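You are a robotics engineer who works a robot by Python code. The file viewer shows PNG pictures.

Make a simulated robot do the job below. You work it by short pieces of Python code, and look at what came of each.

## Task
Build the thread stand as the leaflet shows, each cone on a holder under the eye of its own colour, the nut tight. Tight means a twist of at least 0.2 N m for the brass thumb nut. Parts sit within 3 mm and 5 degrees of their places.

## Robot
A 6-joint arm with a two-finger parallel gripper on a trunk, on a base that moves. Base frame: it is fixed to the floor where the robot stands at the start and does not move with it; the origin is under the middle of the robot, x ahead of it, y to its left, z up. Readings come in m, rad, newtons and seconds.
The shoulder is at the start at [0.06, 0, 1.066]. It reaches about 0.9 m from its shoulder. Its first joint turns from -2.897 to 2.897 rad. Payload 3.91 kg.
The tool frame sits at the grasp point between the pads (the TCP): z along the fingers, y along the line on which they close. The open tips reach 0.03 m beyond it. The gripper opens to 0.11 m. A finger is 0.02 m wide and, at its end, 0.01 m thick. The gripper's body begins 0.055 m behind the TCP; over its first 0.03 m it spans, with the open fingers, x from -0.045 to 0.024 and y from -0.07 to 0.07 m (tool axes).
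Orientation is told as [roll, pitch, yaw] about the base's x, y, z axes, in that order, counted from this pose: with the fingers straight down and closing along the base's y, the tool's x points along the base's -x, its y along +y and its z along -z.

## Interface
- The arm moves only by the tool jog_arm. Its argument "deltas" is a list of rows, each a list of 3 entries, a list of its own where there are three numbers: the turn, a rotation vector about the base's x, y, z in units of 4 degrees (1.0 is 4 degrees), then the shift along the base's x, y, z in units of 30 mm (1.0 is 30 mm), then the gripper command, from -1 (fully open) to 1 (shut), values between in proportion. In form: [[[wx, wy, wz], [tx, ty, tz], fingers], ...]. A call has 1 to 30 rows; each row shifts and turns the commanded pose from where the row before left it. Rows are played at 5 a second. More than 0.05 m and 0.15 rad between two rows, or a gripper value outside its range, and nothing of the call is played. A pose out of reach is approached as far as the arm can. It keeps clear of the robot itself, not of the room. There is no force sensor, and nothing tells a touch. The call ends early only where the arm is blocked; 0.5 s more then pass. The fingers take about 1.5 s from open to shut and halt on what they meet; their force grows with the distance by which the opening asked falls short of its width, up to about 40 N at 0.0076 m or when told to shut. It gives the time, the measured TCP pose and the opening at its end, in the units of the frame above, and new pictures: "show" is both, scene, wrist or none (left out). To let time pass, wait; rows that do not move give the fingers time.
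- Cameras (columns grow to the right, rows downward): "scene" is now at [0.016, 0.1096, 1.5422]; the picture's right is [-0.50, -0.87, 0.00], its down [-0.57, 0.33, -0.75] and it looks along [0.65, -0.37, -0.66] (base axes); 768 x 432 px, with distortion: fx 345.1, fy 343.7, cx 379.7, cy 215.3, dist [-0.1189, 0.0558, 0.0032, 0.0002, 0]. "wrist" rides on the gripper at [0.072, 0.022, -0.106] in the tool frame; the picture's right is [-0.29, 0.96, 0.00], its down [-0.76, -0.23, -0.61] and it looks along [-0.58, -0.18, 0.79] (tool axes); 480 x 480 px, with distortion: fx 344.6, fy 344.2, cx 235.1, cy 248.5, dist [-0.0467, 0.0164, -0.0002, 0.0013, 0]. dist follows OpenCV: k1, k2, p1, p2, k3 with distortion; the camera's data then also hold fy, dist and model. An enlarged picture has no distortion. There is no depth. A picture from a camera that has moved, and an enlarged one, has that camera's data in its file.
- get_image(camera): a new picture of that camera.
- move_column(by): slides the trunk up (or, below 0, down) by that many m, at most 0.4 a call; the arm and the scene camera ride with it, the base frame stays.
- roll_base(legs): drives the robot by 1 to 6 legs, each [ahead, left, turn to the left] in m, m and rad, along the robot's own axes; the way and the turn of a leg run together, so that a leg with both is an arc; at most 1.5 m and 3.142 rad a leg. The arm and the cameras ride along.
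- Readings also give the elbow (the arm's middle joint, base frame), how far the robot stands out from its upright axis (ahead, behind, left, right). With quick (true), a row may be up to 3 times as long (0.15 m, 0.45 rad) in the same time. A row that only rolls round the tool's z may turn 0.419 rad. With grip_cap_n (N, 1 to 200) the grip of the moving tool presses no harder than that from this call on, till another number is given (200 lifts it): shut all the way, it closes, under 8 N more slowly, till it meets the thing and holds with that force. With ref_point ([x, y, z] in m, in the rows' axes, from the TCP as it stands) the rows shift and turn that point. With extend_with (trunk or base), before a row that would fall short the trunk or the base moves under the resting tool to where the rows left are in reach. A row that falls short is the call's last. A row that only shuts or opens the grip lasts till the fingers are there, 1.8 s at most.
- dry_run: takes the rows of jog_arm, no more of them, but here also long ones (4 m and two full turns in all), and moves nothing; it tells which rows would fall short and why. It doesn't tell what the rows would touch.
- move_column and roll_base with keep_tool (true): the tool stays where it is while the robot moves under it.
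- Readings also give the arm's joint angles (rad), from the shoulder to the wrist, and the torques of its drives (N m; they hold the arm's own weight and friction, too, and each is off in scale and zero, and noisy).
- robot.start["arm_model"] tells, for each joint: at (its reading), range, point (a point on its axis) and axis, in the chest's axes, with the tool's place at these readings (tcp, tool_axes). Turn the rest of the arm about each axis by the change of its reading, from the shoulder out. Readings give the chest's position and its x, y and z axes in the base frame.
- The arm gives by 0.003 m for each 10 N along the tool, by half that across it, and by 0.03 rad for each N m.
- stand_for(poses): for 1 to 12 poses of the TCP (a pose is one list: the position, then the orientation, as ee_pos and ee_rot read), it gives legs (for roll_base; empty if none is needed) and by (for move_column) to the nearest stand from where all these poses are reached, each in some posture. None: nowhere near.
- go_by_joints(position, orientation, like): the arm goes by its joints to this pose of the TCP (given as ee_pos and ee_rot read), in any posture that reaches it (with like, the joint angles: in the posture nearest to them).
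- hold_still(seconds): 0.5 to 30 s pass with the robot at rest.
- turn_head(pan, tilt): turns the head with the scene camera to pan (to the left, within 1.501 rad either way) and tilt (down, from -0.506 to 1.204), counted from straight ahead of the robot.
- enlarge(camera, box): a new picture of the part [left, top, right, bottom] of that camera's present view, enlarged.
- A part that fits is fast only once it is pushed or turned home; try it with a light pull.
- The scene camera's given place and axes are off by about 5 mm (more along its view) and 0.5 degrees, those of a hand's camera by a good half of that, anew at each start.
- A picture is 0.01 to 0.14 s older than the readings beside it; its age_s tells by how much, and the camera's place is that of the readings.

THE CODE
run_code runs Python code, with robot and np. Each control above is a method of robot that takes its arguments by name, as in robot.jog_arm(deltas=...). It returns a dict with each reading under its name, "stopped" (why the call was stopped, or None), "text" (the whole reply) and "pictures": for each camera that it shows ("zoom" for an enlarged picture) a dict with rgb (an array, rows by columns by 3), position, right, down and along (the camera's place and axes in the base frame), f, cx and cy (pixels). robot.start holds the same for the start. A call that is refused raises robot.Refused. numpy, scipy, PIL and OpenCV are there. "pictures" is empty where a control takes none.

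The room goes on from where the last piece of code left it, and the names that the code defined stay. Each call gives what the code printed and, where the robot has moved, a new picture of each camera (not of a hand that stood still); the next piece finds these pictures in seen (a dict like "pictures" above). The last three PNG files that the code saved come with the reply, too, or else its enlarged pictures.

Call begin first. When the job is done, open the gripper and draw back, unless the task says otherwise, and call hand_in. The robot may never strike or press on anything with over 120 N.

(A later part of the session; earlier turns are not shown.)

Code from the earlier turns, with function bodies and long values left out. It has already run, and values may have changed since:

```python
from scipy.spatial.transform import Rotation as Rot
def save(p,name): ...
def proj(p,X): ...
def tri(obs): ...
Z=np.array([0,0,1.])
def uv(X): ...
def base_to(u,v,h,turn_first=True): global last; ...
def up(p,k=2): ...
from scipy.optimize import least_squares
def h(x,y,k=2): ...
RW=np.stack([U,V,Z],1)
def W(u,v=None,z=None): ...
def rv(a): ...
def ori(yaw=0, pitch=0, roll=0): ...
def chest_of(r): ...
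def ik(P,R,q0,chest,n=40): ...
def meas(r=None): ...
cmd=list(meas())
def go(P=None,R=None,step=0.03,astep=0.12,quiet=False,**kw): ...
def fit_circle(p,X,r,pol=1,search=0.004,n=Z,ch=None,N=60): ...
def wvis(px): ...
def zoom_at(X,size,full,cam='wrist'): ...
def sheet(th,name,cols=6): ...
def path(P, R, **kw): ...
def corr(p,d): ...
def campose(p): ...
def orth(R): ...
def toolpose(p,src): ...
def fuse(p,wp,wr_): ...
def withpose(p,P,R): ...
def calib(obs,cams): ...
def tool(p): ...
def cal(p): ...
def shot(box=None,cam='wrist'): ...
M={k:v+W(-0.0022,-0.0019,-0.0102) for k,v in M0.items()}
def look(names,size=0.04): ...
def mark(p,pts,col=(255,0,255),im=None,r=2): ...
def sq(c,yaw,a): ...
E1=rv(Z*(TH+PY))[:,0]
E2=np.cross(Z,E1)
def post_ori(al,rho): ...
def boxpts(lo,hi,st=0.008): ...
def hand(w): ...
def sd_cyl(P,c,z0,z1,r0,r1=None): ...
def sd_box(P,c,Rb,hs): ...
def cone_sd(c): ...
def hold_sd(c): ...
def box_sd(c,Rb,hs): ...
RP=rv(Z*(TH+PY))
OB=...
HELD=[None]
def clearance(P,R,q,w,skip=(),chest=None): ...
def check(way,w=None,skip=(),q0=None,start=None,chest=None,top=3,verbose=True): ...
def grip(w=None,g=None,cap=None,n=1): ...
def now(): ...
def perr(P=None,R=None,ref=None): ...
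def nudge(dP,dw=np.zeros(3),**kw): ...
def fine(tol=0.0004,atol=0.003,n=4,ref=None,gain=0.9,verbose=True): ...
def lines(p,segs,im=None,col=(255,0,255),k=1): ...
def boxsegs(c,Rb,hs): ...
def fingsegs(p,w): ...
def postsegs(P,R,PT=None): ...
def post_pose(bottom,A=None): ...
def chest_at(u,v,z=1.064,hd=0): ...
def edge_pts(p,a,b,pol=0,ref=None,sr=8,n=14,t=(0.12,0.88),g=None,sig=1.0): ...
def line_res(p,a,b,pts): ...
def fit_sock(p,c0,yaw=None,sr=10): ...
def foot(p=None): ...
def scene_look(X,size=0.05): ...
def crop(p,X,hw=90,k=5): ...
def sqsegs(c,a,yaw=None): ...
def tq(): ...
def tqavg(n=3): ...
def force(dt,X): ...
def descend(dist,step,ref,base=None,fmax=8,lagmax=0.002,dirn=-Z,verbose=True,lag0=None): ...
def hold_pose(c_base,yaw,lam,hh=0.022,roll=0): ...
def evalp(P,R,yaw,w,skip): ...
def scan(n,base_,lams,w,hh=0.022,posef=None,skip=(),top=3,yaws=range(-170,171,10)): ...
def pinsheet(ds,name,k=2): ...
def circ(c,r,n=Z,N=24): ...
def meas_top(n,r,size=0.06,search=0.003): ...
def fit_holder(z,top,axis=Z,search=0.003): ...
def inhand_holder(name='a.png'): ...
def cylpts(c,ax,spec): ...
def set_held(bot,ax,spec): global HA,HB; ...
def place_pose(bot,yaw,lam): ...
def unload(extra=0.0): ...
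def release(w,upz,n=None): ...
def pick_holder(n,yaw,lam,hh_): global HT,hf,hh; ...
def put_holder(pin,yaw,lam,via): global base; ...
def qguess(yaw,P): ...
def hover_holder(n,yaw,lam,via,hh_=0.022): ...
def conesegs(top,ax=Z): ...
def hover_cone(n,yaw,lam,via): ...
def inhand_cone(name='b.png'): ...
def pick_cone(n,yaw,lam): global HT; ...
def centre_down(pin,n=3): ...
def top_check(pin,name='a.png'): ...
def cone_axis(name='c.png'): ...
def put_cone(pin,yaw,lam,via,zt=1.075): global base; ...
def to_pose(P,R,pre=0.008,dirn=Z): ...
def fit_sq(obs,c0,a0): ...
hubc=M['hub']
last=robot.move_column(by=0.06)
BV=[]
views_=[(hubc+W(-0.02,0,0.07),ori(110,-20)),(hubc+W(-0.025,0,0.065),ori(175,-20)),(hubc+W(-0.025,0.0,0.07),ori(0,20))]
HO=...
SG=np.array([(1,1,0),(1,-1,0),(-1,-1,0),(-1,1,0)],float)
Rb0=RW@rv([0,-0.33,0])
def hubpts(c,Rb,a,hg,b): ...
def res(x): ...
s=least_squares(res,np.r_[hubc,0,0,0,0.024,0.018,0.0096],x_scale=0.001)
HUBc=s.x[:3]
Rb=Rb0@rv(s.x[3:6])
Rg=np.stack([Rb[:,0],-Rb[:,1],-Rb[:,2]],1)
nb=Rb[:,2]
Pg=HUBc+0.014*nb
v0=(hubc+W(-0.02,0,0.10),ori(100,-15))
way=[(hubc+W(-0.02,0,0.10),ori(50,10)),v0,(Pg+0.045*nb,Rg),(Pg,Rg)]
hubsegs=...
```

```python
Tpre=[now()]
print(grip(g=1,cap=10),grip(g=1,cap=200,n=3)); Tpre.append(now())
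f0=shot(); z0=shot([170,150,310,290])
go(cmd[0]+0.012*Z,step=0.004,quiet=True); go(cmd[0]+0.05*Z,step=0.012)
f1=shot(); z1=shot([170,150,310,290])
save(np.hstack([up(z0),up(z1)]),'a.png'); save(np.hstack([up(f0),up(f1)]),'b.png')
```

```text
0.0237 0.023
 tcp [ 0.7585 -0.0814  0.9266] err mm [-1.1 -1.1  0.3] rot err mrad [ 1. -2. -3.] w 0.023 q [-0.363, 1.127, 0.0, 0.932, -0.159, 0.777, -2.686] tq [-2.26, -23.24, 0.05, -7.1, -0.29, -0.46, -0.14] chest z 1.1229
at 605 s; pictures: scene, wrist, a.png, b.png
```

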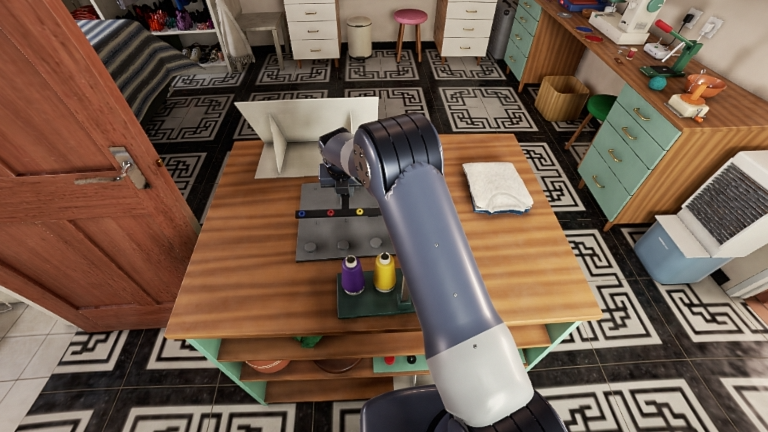

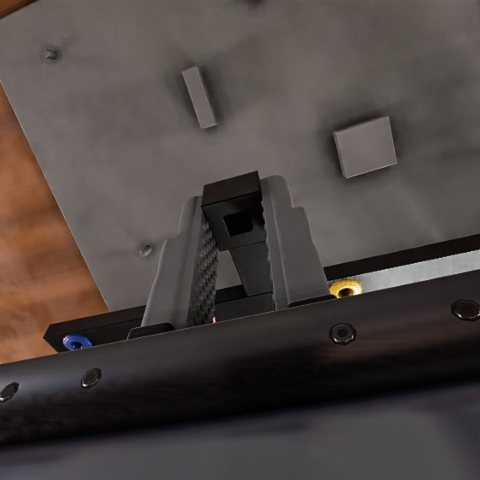

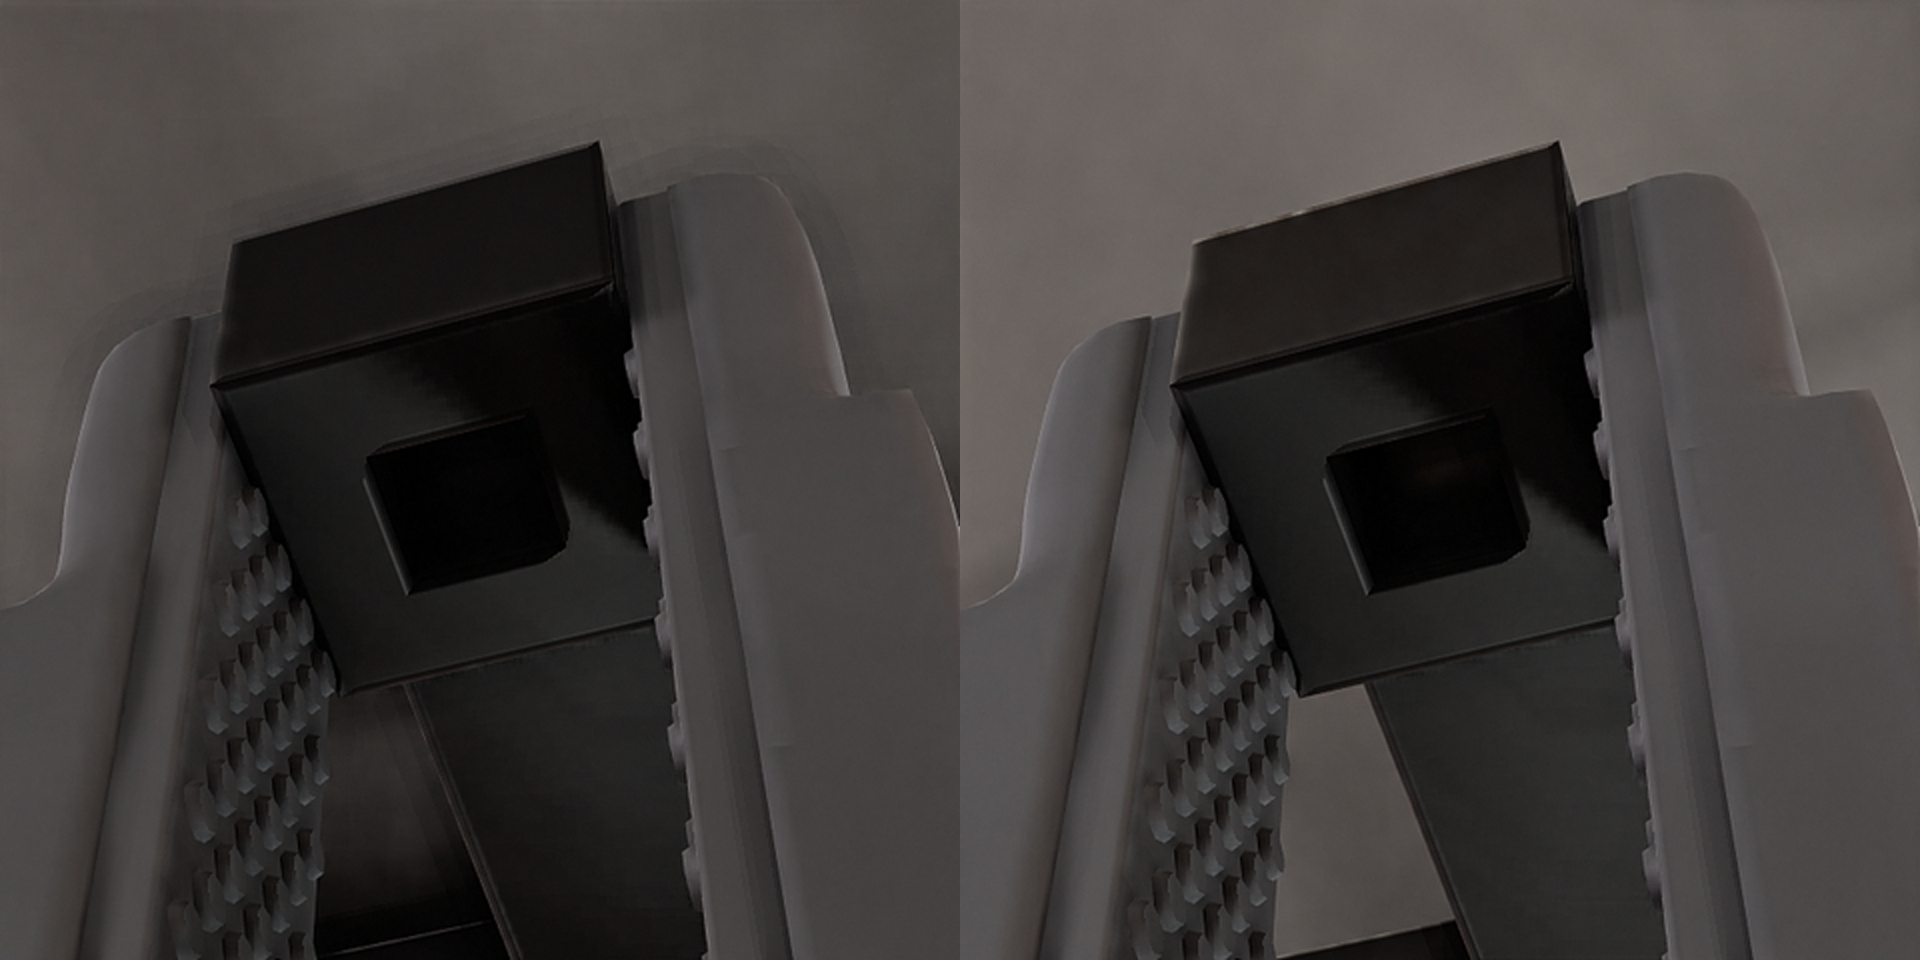

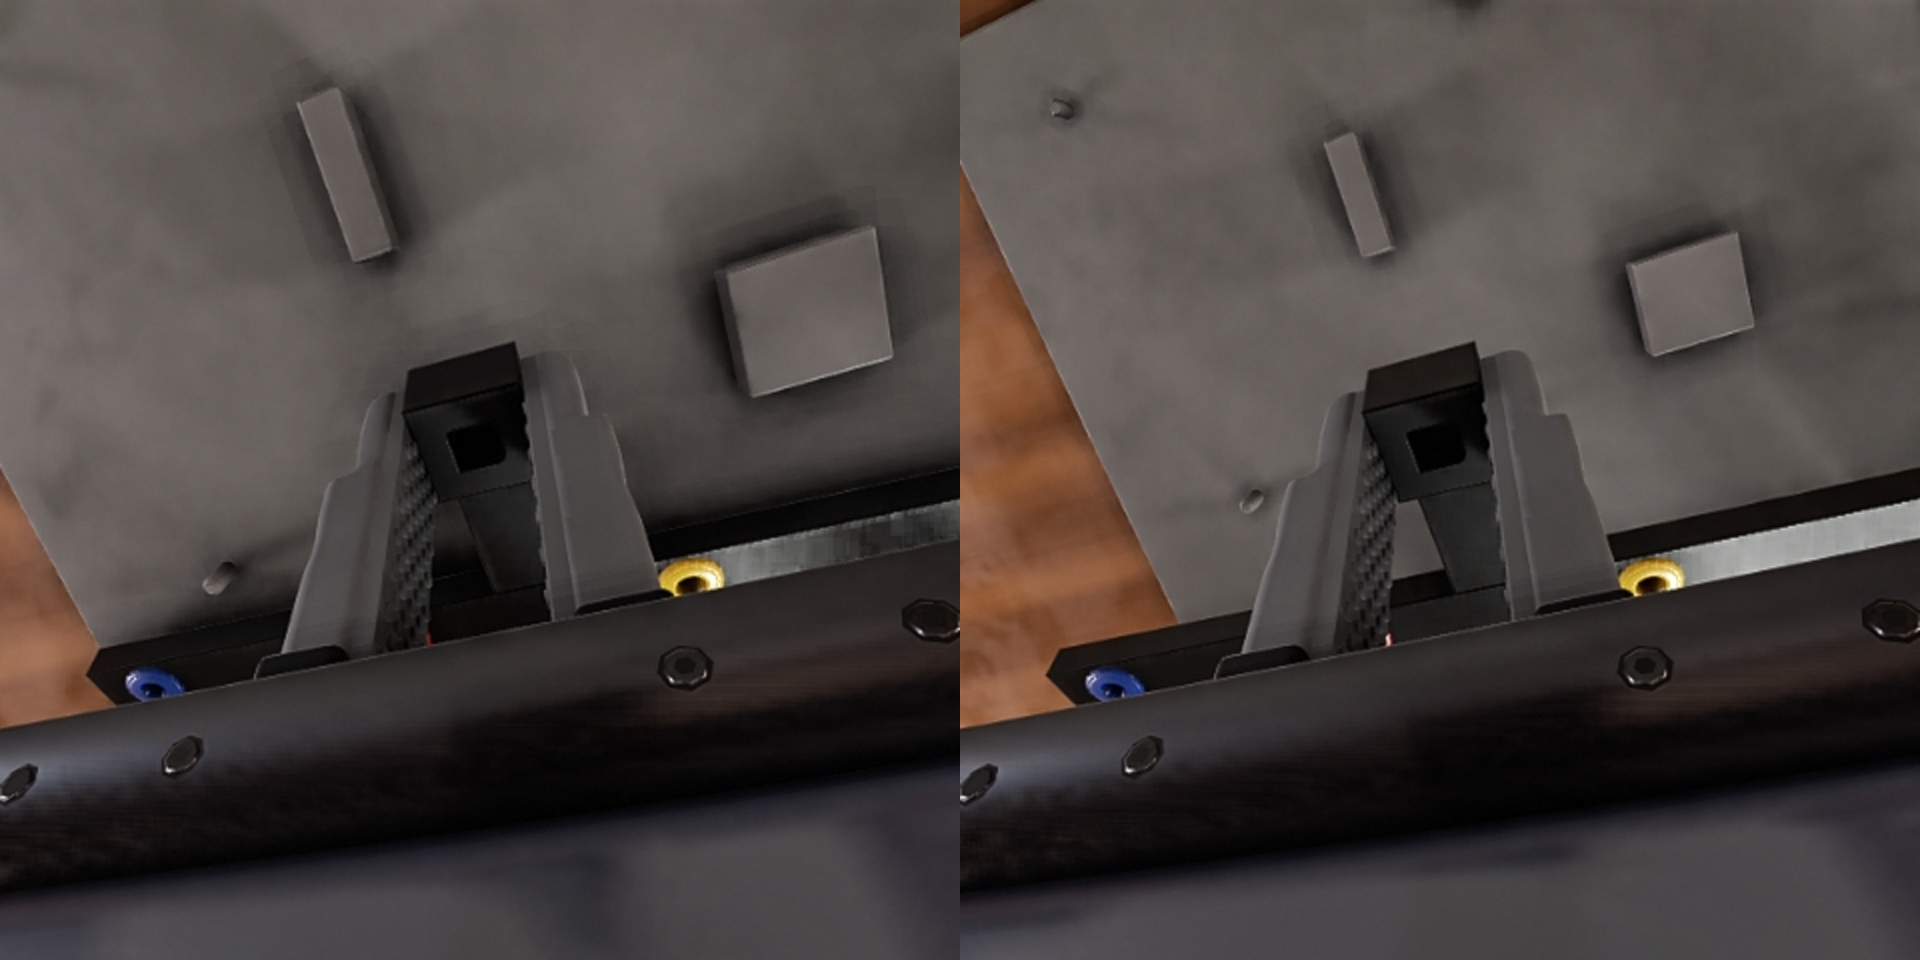

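```python
Pm=(Tpre[0][0]+Tpre[1][0])/2; Rm=orth(Tpre[0][1]+Tpre[1][1])
c0=Rm.T@(HUBc-Pm); A0=Rm.T@Rb; print(c0*1e3,Rot.from_matrix(A0@np.diag([1,-1,-1])).as_rotvec()*1e3)
ob=([(212,385),(613,283),(338,697)],[(233,243),(598,141)],[(367,456),(411,594)])
Pz,Rz=z1['tool']
def res(x):
    c=Pz+Rz@(c0+x[:3]); A=Rz@A0@rv(x[3:]); out=[]
    for X,cs in zip(hubpts(c,A,0.0238,0.0178,0.0095),ob):
        q=proj(z1,X)
        for cc in cs:
            cc=h(*cc); k=np.linalg.norm(q-cc,axis=1).argmin(); out+=list((q[k]-cc)*0.145/z1['f']*1e3/0.15)
    for e_,cc in (([-0.0595,0.1166,-0.0073],(154,685)),([-0.0595,-0.0389,-0.0073],(691,578))):
        out+=list((proj(f1,c+A@np.array(e_))[0]-h(*cc))*0.6/0.8)
    return np.r_[out,x[:3]/[0.0005,0.0007,0.0004],x[3:]/0.008]
s=least_squares(res,np.zeros(6),x_scale=0.001); print((s.x*1e3).round(2),s.fun.round(1))
cH=c0+s.x[:3]; AH=A0@rv(s.x[3:]); print(cH*1e3,Rot.from_matrix(AH@np.diag([1,-1,-1])).as_rotvec()*1e3)
HB=cH-0.018*AH[:,2]
HELD[0]=cH+np.vstack([boxpts([-.012,-.012,-.018],[.012,.012,0]),boxpts([-.05,-.01,-.016],[-.012,.01,-.006]),boxpts([-.071,-.135,-.018],[-.049,.135,-.005])])@AH.T
OB.pop('bar',None);OB.pop('hub',None)
At=np.stack([-E1,-E2,Z],1); Rt=At@AH.T
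def bar_pose(bot): return np.array(bot)-Rt@HB,Rt
way=[(W(0.74,-0.08,1.02),cmd[1]),(W(0.66,-0.10,1.16),ori(170,0)),(W(0.60,-0.13,1.19),ori(90,0)),(W(0.55,-0.18,1.19),Rt),bar_pose(M['stud']+0.04*Z),bar_pose(M['stud']+0.004*Z)]
if check(way,top=4)>0.003:
    for P,R in way[:-1]: go(P,R,quiet=True,step=0.02,astep=0.07)
    fine(ref=HB,tol=0.0006,n=3)
    z=shot([170,110,330,270]); P,R=z['tool']
    im=lines(z,hubsegs(P+R@cH,R@AH),k=2); im=lines(z,sqsegs(M['spig'],0.009)+sqsegs(M['shl'],0.014)+circ(M['stud'],0.002),im,(0,255,0),2); save(im,'a.png')
```

```text
[ 0.16317222  0.07581986 13.74049525] [-0.79679134 -0.06368221 -3.51319178]
[ 0.75  0.    0.29 -3.71 -6.14 -4.13] [-1.1  1.5  0.2  0.4  0.3  1.3 -0.2 -0.5  0.1  0.9 -0.2  0.5  1.2 -4.3
 -0.   0.9 -0.3  2.   1.5  0.   0.7 -0.5 -0.8 -0.5]
[ 0.91781389  0.07591356 14.03537664] [-4.49781704  6.08545423  0.61492976]
[ 0.74 -0.08  1.02] q [-0.37  0.94  0.98 -0.14  0.91 -2.7 ] ikerr 0.0000 lim 0.30 dq 0.03 sing 0.80 [('held/Cg', 28), ('held/tray', 77), ('held/table', 84), ('fing/tray', 99)]
[ 0.66 -0.1   1.16] q [-0.35  0.75  0.86  0.    1.53 -2.62] ikerr 0.0000 lim 0.30 dq 0.06 sing 0.97 [('held/Cg', 62), ('held/post', 95), ('held/cP2', 136), ('held/cP3', 137)]
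[ 0.6  -0.13  1.19] q [-0.34  0.54  1.1   0.    1.5  -1.23] ikerr 0.0000 lim 0.48 dq 0.11 sing 1.50 [('held/post', 59), ('fing/post', 139), ('body/post', 166), ('held/cP2', 197)]
[ 0.55 -0.18  1.19] q [-0.27  0.37  1.35 -0.    1.42  0.22] ikerr 0.0000 lim 0.52 dq 0.10 sing 1.42 [('held/post', 88), ('fing/post', 90), ('body/post', 155), ('wrist2/post', 176)]
[ 0.471 -0.221  1.168] q [-0.22  0.16  1.67 -0.    1.31  0.17] ikerr 0.0000 lim 0.61 dq 0.06 sing 1.31 [('held/post', 38), ('fing/post', 40), ('body/post', 125), ('wrist2/post', 139)]
[ 0.471 -0.221  1.132] q [-0.22  0.2   1.74 -0.    1.2   0.17] ikerr 0.0000 lim 0.75 dq 0.06 sing 1.20 [('held/post', 2), ('fing/post', 6), ('body/post', 89), ('wrist2/post', 103)]
at 605 s; pictures: none, as the robot has not moved
```

```python
if check(way[:-1],top=4,verbose=False)>0.02:
    for P,R in way[:-1]: go(P,R,quiet=True,step=0.02,astep=0.07)
    fine(ref=HB,tol=0.0006,n=3)
    z=shot([170,110,330,270]); P,R=z['tool']
    im=lines(z,hubsegs(P+R@cH,R@AH),k=2); im=lines(z,sqsegs(M['spig'],0.009)+sqsegs(M['shl'],0.014)+circ(M['stud'],0.002),im,(0,255,0),2); save(im,'a.png')
```

```text
fine 3 left mm [ 0.11 -0.16  0.07] mrad [-0.4  2.3  1.2]
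at 621 s; pictures: scene, wrist, a.png
```

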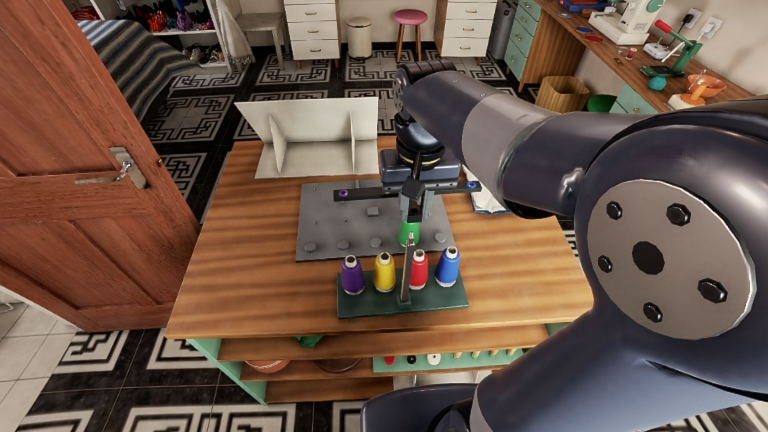

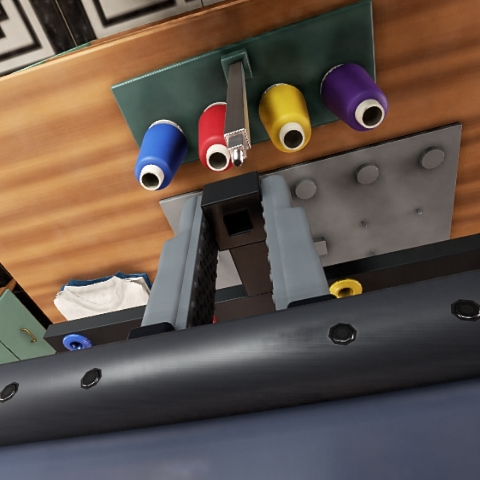

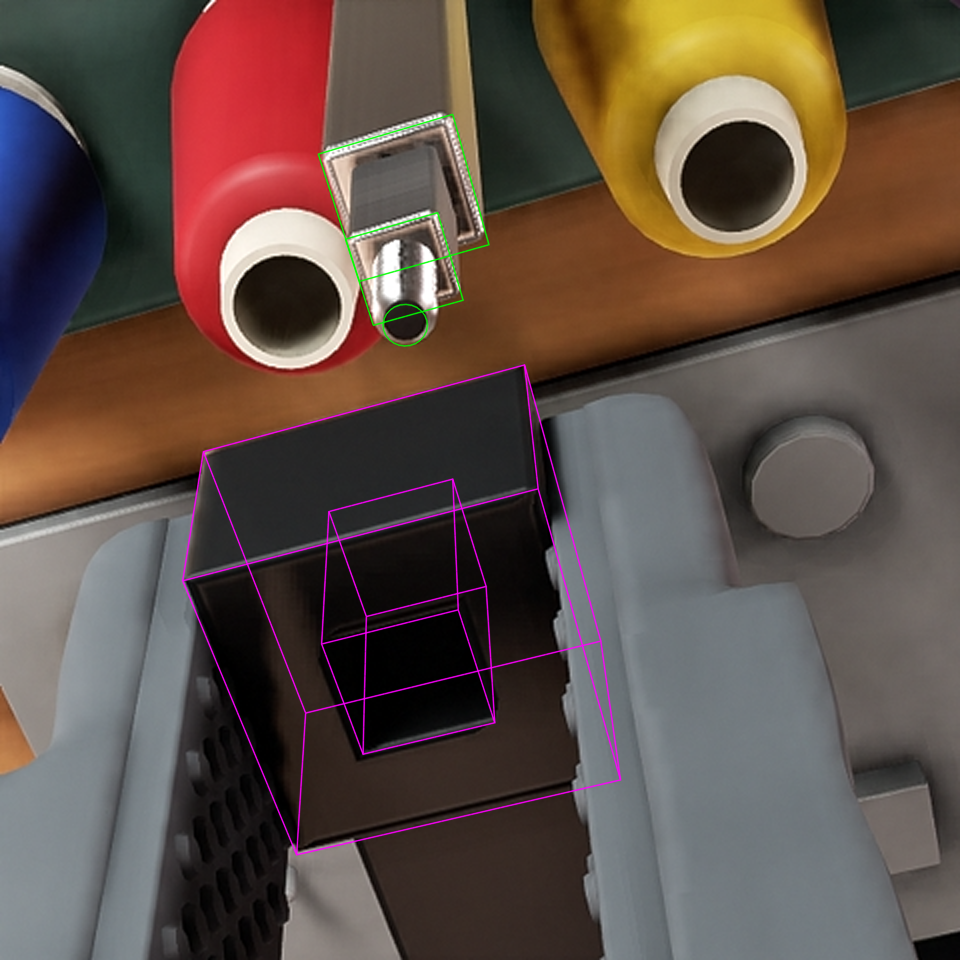

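```python
TGT=M['stud']+W(-0.00025,0,0)
def servo_down(zend,step,base,fmax=5,gain=0.5,dead=0.0003,tgt=None):
    tgt=TGT if tgt is None else tgt
    P,R=now(); X=P+R@HB
    while X[2]>zend+0.0003:
        e=tgt-X; e[2]=0
        if np.linalg.norm(e)<dead: e*=0
        st=min(step,max(X[2]-zend,0.0005)); nudge(e*gain-st*Z); cmd[0]=cmd[0]-st*Z
        P,R=now(); X=P+R@HB; F=force(tq()-base,X); lag=X[2]-(cmd[0]+cmd[1]@HB)[2]
        print('z %.4f'%X[2],'off',(uv(X-tgt)[:2]*1e3).round(1),'lag %.1f'%(lag*1e3),'rot',(uv(Rot.from_matrix(R@cmd[1].T).as_rotvec())*1e3).round(0),'F',uv(F).round(1),'t7 %.2f'%tq()[5])
        if F[2]>fmax or lag>0.004: print('contact'); return False
    return True
go(bar_pose(TGT+0.012*Z)[0],step=0.007,quiet=True); base=tqavg()
ok=servo_down(TGT[2]+0.001,0.003,base)
if ok: ok=servo_down(M['spig'][2]+0.003,0.002,base)
if ok: ok=servo_down(M['spig'][2]-0.004,0.001,base)
z=shot([170,130,330,290]); save(up(z),'a.png')
```

```text
z 1.1043 off [-0.3  0.2] lag -0.6 rot [ 0. -1. -1.] F [ 0.2  0.5 -2.2] t7 -0.01
z 1.1006 off [0.5 0.3] lag -1.3 rot [ 1. -4. -2.] F [-0.1 -0.1  0.4] t7 -0.05
z 1.0978 off [ 0.8 -1.2] lag -1.0 rot [ 1. -2. -1.] F [ 0.   0.  -0.7] t7 -0.12
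z 1.0962 off [0.9 0.1] lag -1.7 rot [ 1. -3. -2.] F [-0.2 -0.   0.2] t7 -0.11
z 1.0945 off [-0.6  0.2] lag -1.4 rot [ 0. -2. -1.] F [-0.1  0.1  0.2] t7 -0.06
z 1.0928 off [-0.   0.2] lag -1.1 rot [ 0. -2. -2.] F [-0.2  0.1  0.5] t7 -0.14
z 1.0912 off [0.5 0.8] lag -0.7 rot [ 1. -3. -1.] F [0.1 0.1 0.1] t7 -0.10
z 1.0897 off [-0.2  0.3] lag -0.2 rot [ 1. -3. -2.] F [-0.   0.1 -0.2] t7 -0.12
z 1.0865 off [-1.2  0. ] lag -1.4 rot [ 1. -3. -2.] F [-0.1  0.1 -1. ] t7 -0.09
z 1.0865 off [ 0.1 -0.8] lag -0.4 rot [ 0. -1. -2.] F [ 0.1 -0.1 -0.1] t7 -0.08
z 1.0856 off [-1.  -0.3] lag -0.3 rot [ 0. -2. -1.] F [-0.   0.1 -1. ] t7 -0.06
z 1.0853 off [0.2 0.8] lag 0.4 rot [ 0. -3. -0.] F [-0.1 -0.   0.5] t7 -0.06
z 1.0830 off [0.1 0.1] lag -0.8 rot [ 0. -2. -2.] F [-0.1  0.  -0.6] t7 -0.14
z 1.0822 off [ 0.1 -0.5] lag -0.6 rot [-0. -2. -2.] F [ 0.2 -0.   0.7] t7 -0.07
z 1.0809 off [0.1 0.4] lag -1.0 rot [ 0. -0. -2.] F [-0.3 -0.1 -1.6] t7 -0.15
z 1.0808 off [0.2 0.2] lag -0.1 rot [ 1. -1. -1.] F [-1.2  0.3  0.8] t7 -0.13
z 1.0795 off [0.4 0.5] lag -0.3 rot [ 2. -1. -2.] F [-0.6  0.5 -0.4] t7 -0.13
at 632 s; pictures: scene, wrist, a.png
```

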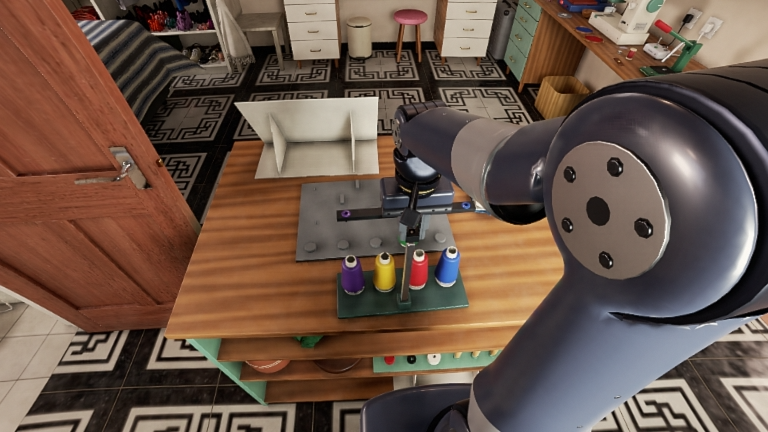

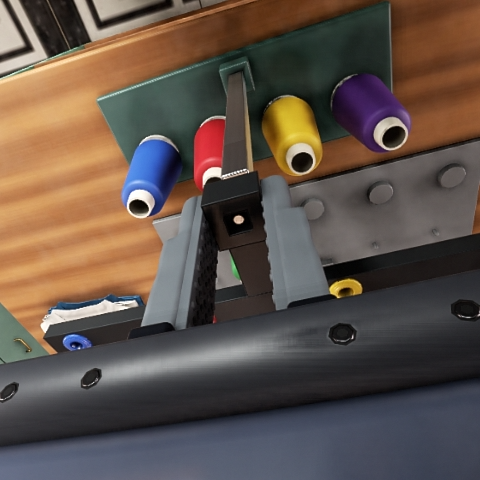

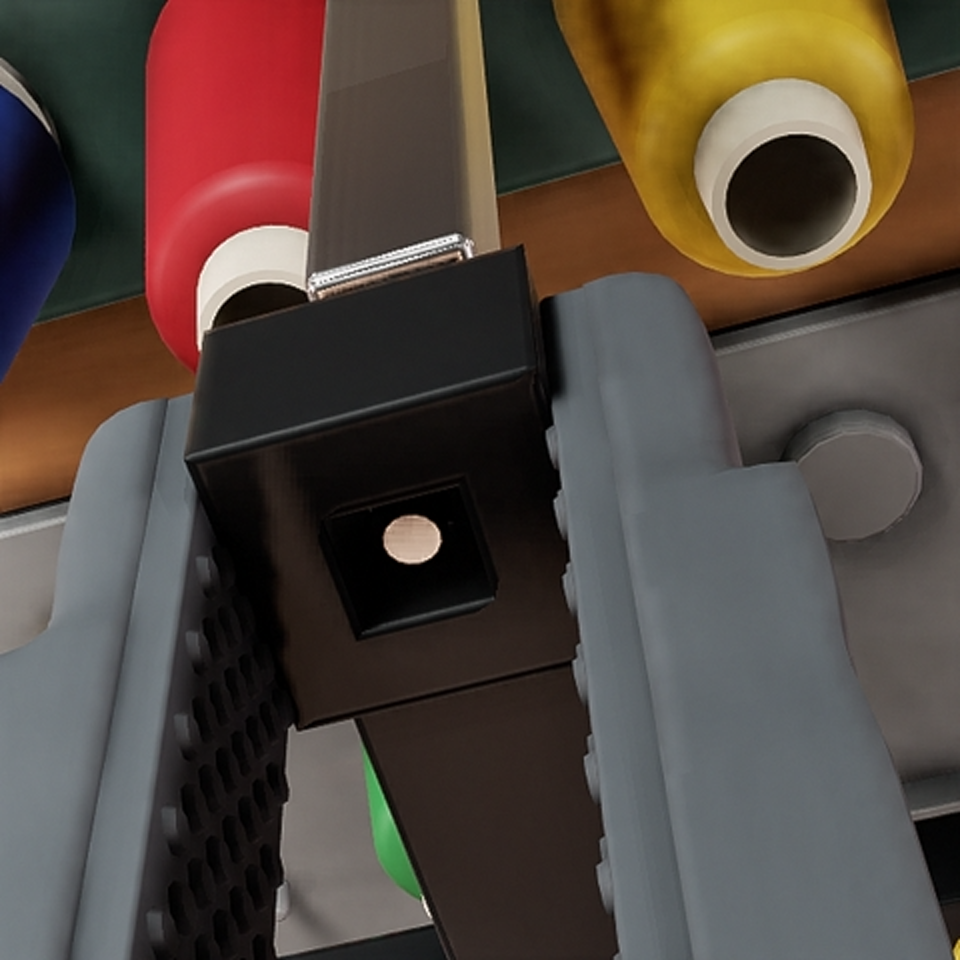

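```python
ok,log=descend(0.02,0.0015,HB,base,fmax=13,lagmax=0.006)
z=shot([170,130,330,290]); save(up(z),'a.png')
```

```text
1.5 ref [ 0.4697 -0.2205  1.078 ] off [ 0.1  0.1 -0.3] rot [ 1. -1. -1.] F [-1.1  0.3 -0.9] w 0.023
3.0 ref [ 0.4703 -0.2205  1.0762] off [ 0.7  0.2 -0.7] rot [ 0. -2. -1.] F [-1.   0.5  0.2] w 0.023
4.5 ref [ 0.4703 -0.221   1.0753] off [ 0.6 -0.4 -0.1] rot [ 2. -1. -2.] F [-1.3  1.1  0.9] w 0.023
6.0 ref [ 0.4698 -0.2206  1.0739] off [0.2 0.  0. ] rot [ 2. -1. -2.] F [-0.7  1.4  0.6] w 0.023
7.5 ref [ 0.4697 -0.2207  1.0718] off [ 0.  -0.1 -0.6] rot [ 2. -2. -1.] F [ 0.1  1.4 -1.1] w 0.023
9.0 ref [ 0.4699 -0.2211  1.0699] off [ 0.3 -0.5 -1. ] rot [ 0. -2. -1.] F [-0.8 -0.1 -0.2] w 0.023
10.5 ref [ 0.4696 -0.2204  1.0686] off [-0.1  0.2 -0.8] rot [ 1. -1. -1.] F [-1.3  0.1  1. ] w 0.023
12.0 ref [ 0.4705 -0.2195  1.0672] off [ 0.8  1.1 -0.7] rot [ 0. -2. -2.] F [-1.2 -0.6  0.7] w 0.023
13.5 ref [ 0.47   -0.221   1.0648] off [ 0.4 -0.3 -1.6] rot [ 2. -2. -2.] F [0.1 0.1 1. ] w 0.023
15.0 ref [ 0.4702 -0.2208  1.065 ] off [ 0.5 -0.2  0.1] rot [ 3. -3. -2.] F [-0.7  0.8  4.6] w 0.023
16.5 ref [ 0.4701 -0.221   1.0648] off [ 0.4 -0.3  1.5] rot [ 3. -2. -2.] F [-1.3  0.9  7.8] w 0.023
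18.0 ref [ 0.47   -0.221   1.0649] off [ 0.4 -0.3  3. ] rot [ 3. -2. -2.] F [-1.8  0.9 13. ] w 0.023
contact
at 639 s; pictures: scene, wrist, a.png
```

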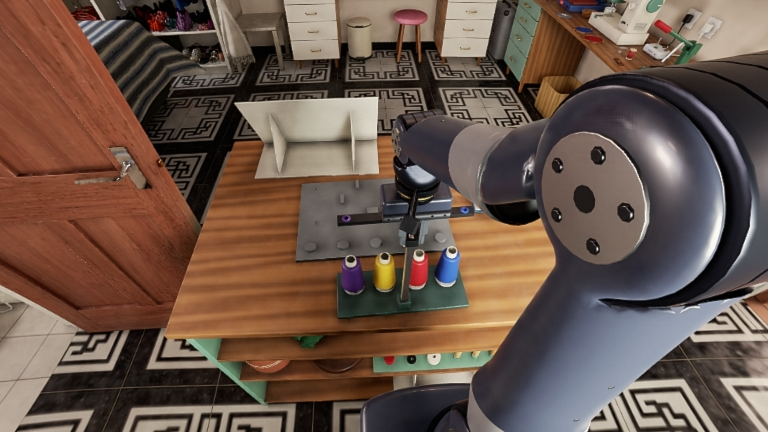

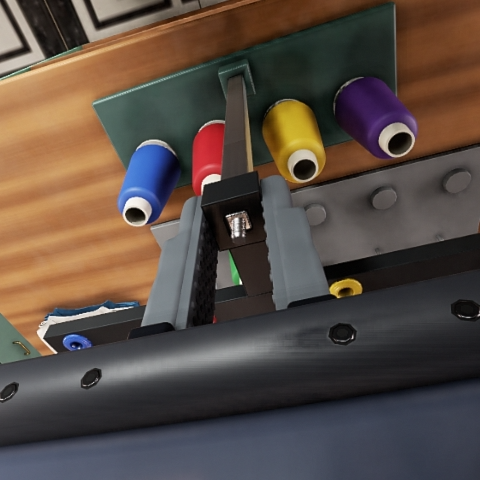

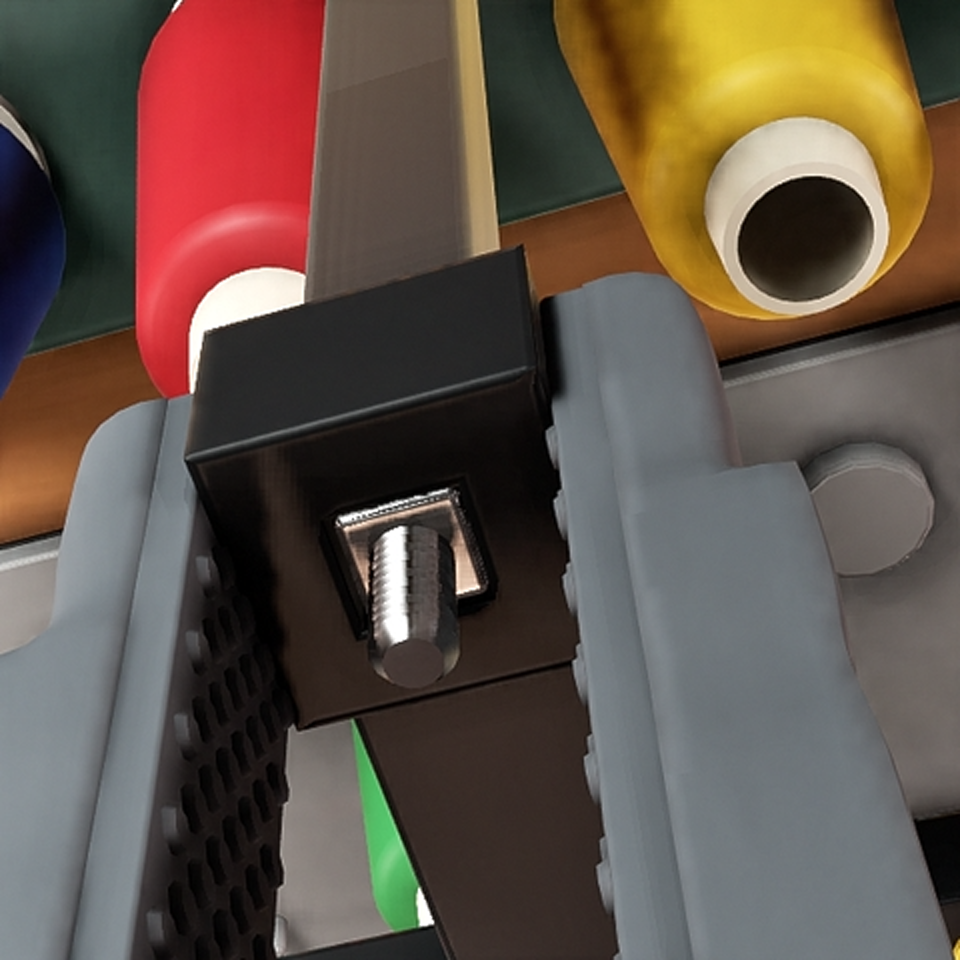

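```python
ok,log=descend(0.003,0.001,HB,base,fmax=19,lagmax=0.008)
unload(); print('pull')
ok,log=descend(0.003,0.001,HB,base,fmax=5,lagmax=0.003,dirn=Z)
print('reseat')
ok,log=descend(0.008,0.001,HB,base,fmax=6,lagmax=0.008)
release(0.045,0.05)
z=shot([120,60,360,300]); save(up(z),'a.png')
```

```text
1.0 ref [ 0.47   -0.221   1.0649] off [ 0.3 -0.4  4. ] rot [ 3. -2. -2.] F [-1.9  1.2 15.3] w 0.023
2.0 ref [ 0.4702 -0.2208  1.065 ] off [ 0.6 -0.1  5.1] rot [ 1. -3. -2.] F [-1.4 -0.9 17.1] w 0.023
3.0 ref [ 0.4703 -0.2211  1.065 ] off [ 0.6 -0.5  6.1] rot [ 2. -3. -2.] F [-2.3  0.1 21. ] w 0.023
contact
pull
1.0 ref [ 0.4701 -0.2209  1.0649] off [ 0.5 -0.3 -1.1] rot [ 1. -3. -1.] F [0.1 0.2 0.9] w 0.023
2.0 ref [ 0.4698 -0.2193  1.0667] off [ 0.2  1.3 -0.4] rot [ 1. -2. -0.] F [-0.   0.  -0.9] w 0.023
3.0 ref [ 0.4697 -0.2203  1.0682] off [0.  0.3 0.2] rot [ 1. -2. -2.] F [-0.2  0.2 -2.1] w 0.023
reseat
1.0 ref [ 0.4703 -0.2209  1.0663] off [ 0.6 -0.3 -0.8] rot [ 0. -0. -2.] F [-0.6  0.4  1.1] w 0.023
2.0 ref [ 0.4703 -0.2209  1.0663] off [ 0.6 -0.3  0.2] rot [ 1. -0. -2.] F [-0.9  0.6 -0.2] w 0.023
3.0 ref [ 0.4702 -0.2209  1.0658] off [ 0.6 -0.3  0.8] rot [ 1. -1. -2.] F [-0.9 -0.6  1.2] w 0.023
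4.0 ref [ 0.4702 -0.221   1.0659] off [ 0.5 -0.4  1.9] rot [ 1. -1. -1.] F [-1.2  0.3  4.7] w 0.023
5.0 ref [ 0.4704 -0.221   1.0659] off [ 0.7 -0.4  2.9] rot [ 2. -2. -2.] F [-1.4  0.4  7.9] w 0.023
contact
at 647 s; pictures: scene, wrist, a.png
```

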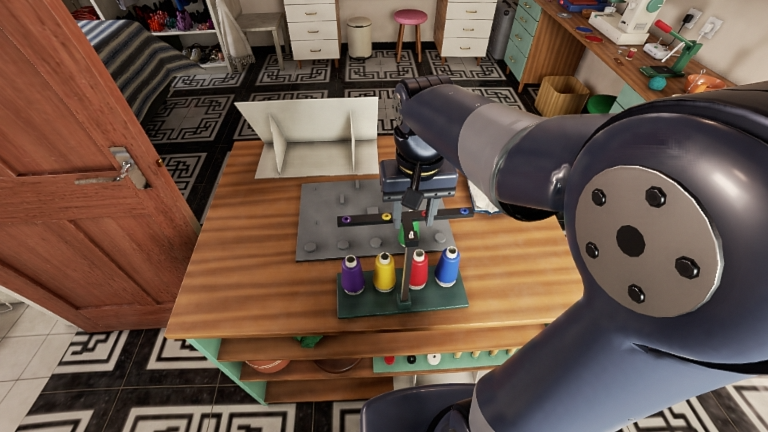

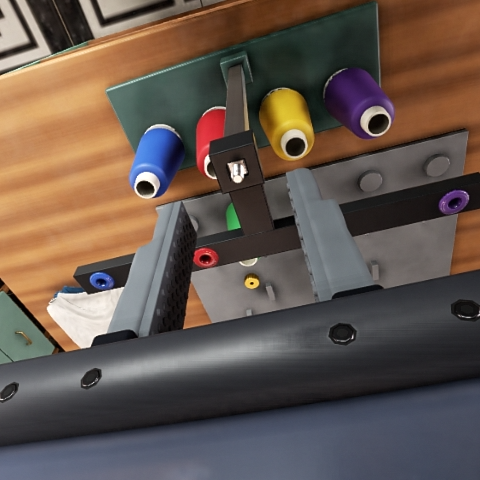

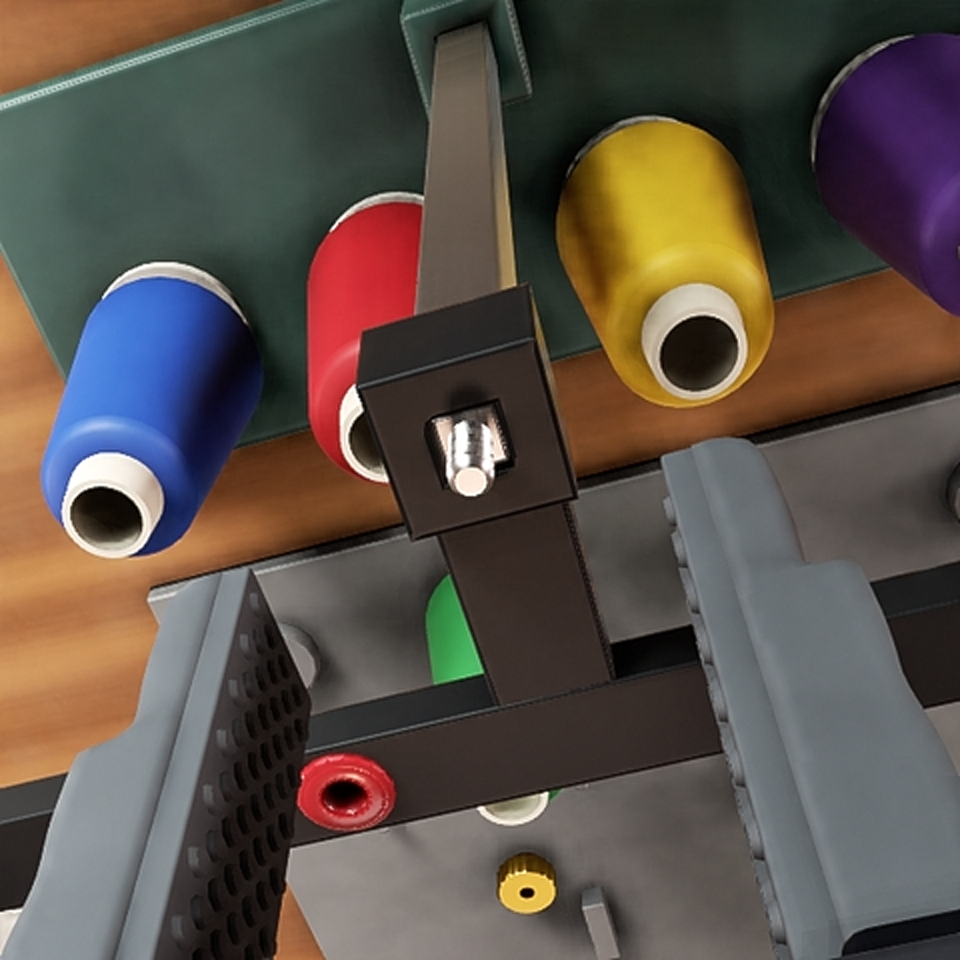

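```python
OB['gbar']=box_sd(M['shl']+0.06*E1+0.007*Z,RP,[0.011,0.135,0.007]); OB['gstem']=box_sd(M['shl']+0.025*E1+0.009*Z,RP,[0.037,0.012,0.009])
go(cmd[0]+0.05*Z,quiet=True); go(W(0.58,-0.25,1.19),quiet=True)
print(last['trunk travel left (down, up)'])
last=robot.move_column(by=0.022); cmd[:]=meas()
base_to(0.108,-0.33,0); cmd[:]=meas(); print(last['chest position'],last['trunk travel left (down, up)'])
ZN=0.8267; M['nut'][2]=ZN
Pn=M['nut']*[1,1,0]+[0,0,0.8452]
for yaw in(0,30,60,90,120,150):
    R=ori(yaw); q,e=ik(Pn,R,qguess(yaw,Pn),chest_of(last)); print(yaw,round(e,4),q.round(2),[(round(a*1e3),b,c) for a,b,c in clearance(Pn,R,q,0.04,['nut',('fing','tray'),('fing','table')])[:4]])
```

```text
[-0.564, 0.026]
base [ 0.106 -0.331  0.   ] -0.001 None
[0.1883, -0.2913, 1.1443] [-0.585, 0.005]
0 0.0 [-0.09  1.4   0.    0.67  0.    1.07  0.09] [(29, 'cam', 'Cg'), (58, 'fore', 'gbar'), (67, 'elbow', 'gbar'), (71, 'elbow', 'post')]
30 0.0 [-0.09  1.4   0.    0.67  0.    1.07 -0.43] [(33, 'cam', 'Cg'), (58, 'fore', 'gbar'), (63, 'body', 'Cg'), (67, 'elbow', 'gbar')]
60 0.0 [-0.09  1.4   0.    0.67  0.    1.07 -0.95] [(41, 'body', 'Cg'), (58, 'fore', 'gbar'), (67, 'elbow', 'gbar'), (69, 'fing', 'Cg')]
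90 0.0 [-0.09  1.4   0.    0.67  0.    1.07 -1.48] [(44, 'body', 'Cg'), (58, 'fore', 'gbar'), (67, 'elbow', 'gbar'), (70, 'fing', 'Cg')]
120 0.0 [-0.09  1.4   0.    0.67  0.    1.07 -2.  ] [(33, 'body', 'Cg'), (58, 'fore', 'gbar'), (67, 'elbow', 'gbar'), (71, 'elbow', 'post')]
150 0.0 [-0.09  1.4   0.    0.67  0.    1.07 -2.53] [(58, 'fore', 'gbar'), (61, 'body', 'Cg'), (67, 'elbow', 'gbar'), (71, 'elbow', 'post')]
at 651 s; pictures: scene, wrist
```

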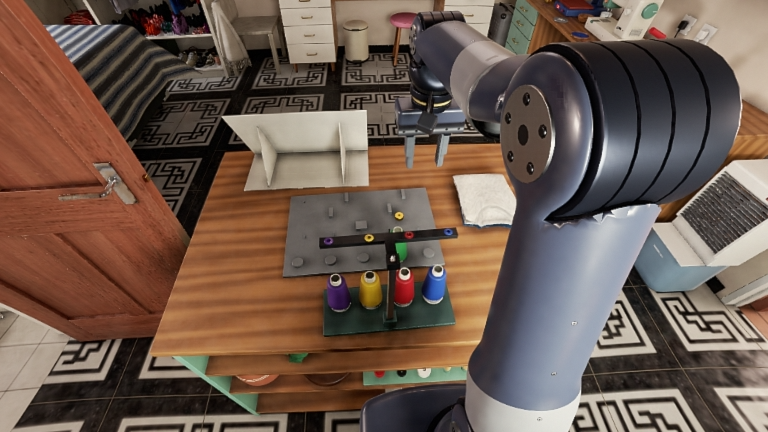

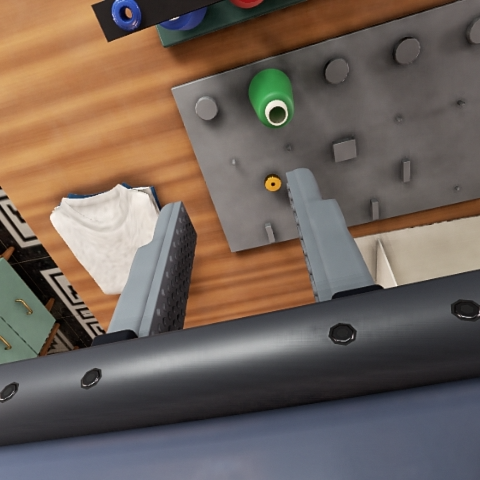

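```python
way=[(W(0.76,-0.28,1.10),ori(0)),(Pn+0.07*Z,ori(0)),(Pn+0.05*Z,ori(150)),(Pn+0.04*Z,ori(90))]
NV=[]
if check(way,top=4)>0.025:
    grip(0.04)
    for i,(P,R) in enumerate(way):
        go(P,R,quiet=True,step=0.025)
        if i:
            z=zoom_at(M['nut'],0.04,shot()); f=fit_circle(z,M['nut'],0.0034,search=0.004,ch=[1,0,0]); NV.append((z,*f['px'])); print(uv(f['C']).round(4),f['r'],f['inl'])
    X,e=tri(NV); print(uv(X).round(4),e); M['nut']=X
    save(np.hstack([lines(z,circ(X,0.0034)+circ(X,0.012,Z,36)+circ(X-0.012*Z,0.012,Z,36),k=2) for z,_,_ in NV[::2]]),'a.png')
```

```text
[ 0.76 -0.28  1.1 ] q [-0.08  0.91  0.83  0.    1.4   0.08] ikerr 0.0000 lim 0.58 dq 0.05 sing 1.38 [('fing/gbar', 117), ('fing/gstem', 123), ('fing/post', 158), ('fing/Cg', 163)]
[ 0.798 -0.271  0.915] q [-0.09  1.27  0.72  0.    1.16  0.09] ikerr 0.0000 lim 0.63 dq 0.04 sing 1.16 [('fing/nut', 59), ('fing/tray', 74), ('fing/table', 81), ('cam/Cg', 88)]
[ 0.798 -0.271  0.895] q [-0.09  1.3   0.71  0.    1.13 -2.53] ikerr 0.0000 lim 0.48 dq 0.10 sing 1.13 [('fing/nut', 40), ('body/Cg', 51), ('fing/tray', 54), ('fing/table', 61)]
[ 0.798 -0.271  0.885] q [-0.09  1.32  0.7   0.    1.12 -1.48] ikerr 0.0000 lim 0.58 dq 0.10 sing 1.12 [('fing/nut', 30), ('fing/tray', 44), ('body/Cg', 46), ('fing/table', 51)]
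[ 0.7964 -0.27    0.8267] 0.0033612617564992924 1.0
[ 0.7975 -0.2708  0.8267] 0.003361067392500016 0.8333333333333334
[ 0.7972 -0.2711  0.8267] 0.0033741740836249427 1.0
[ 0.7971 -0.2703  0.8251] [0.0001, 0.0002, 0.0002]
at 663 s; pictures: scene, wrist, a.png
```

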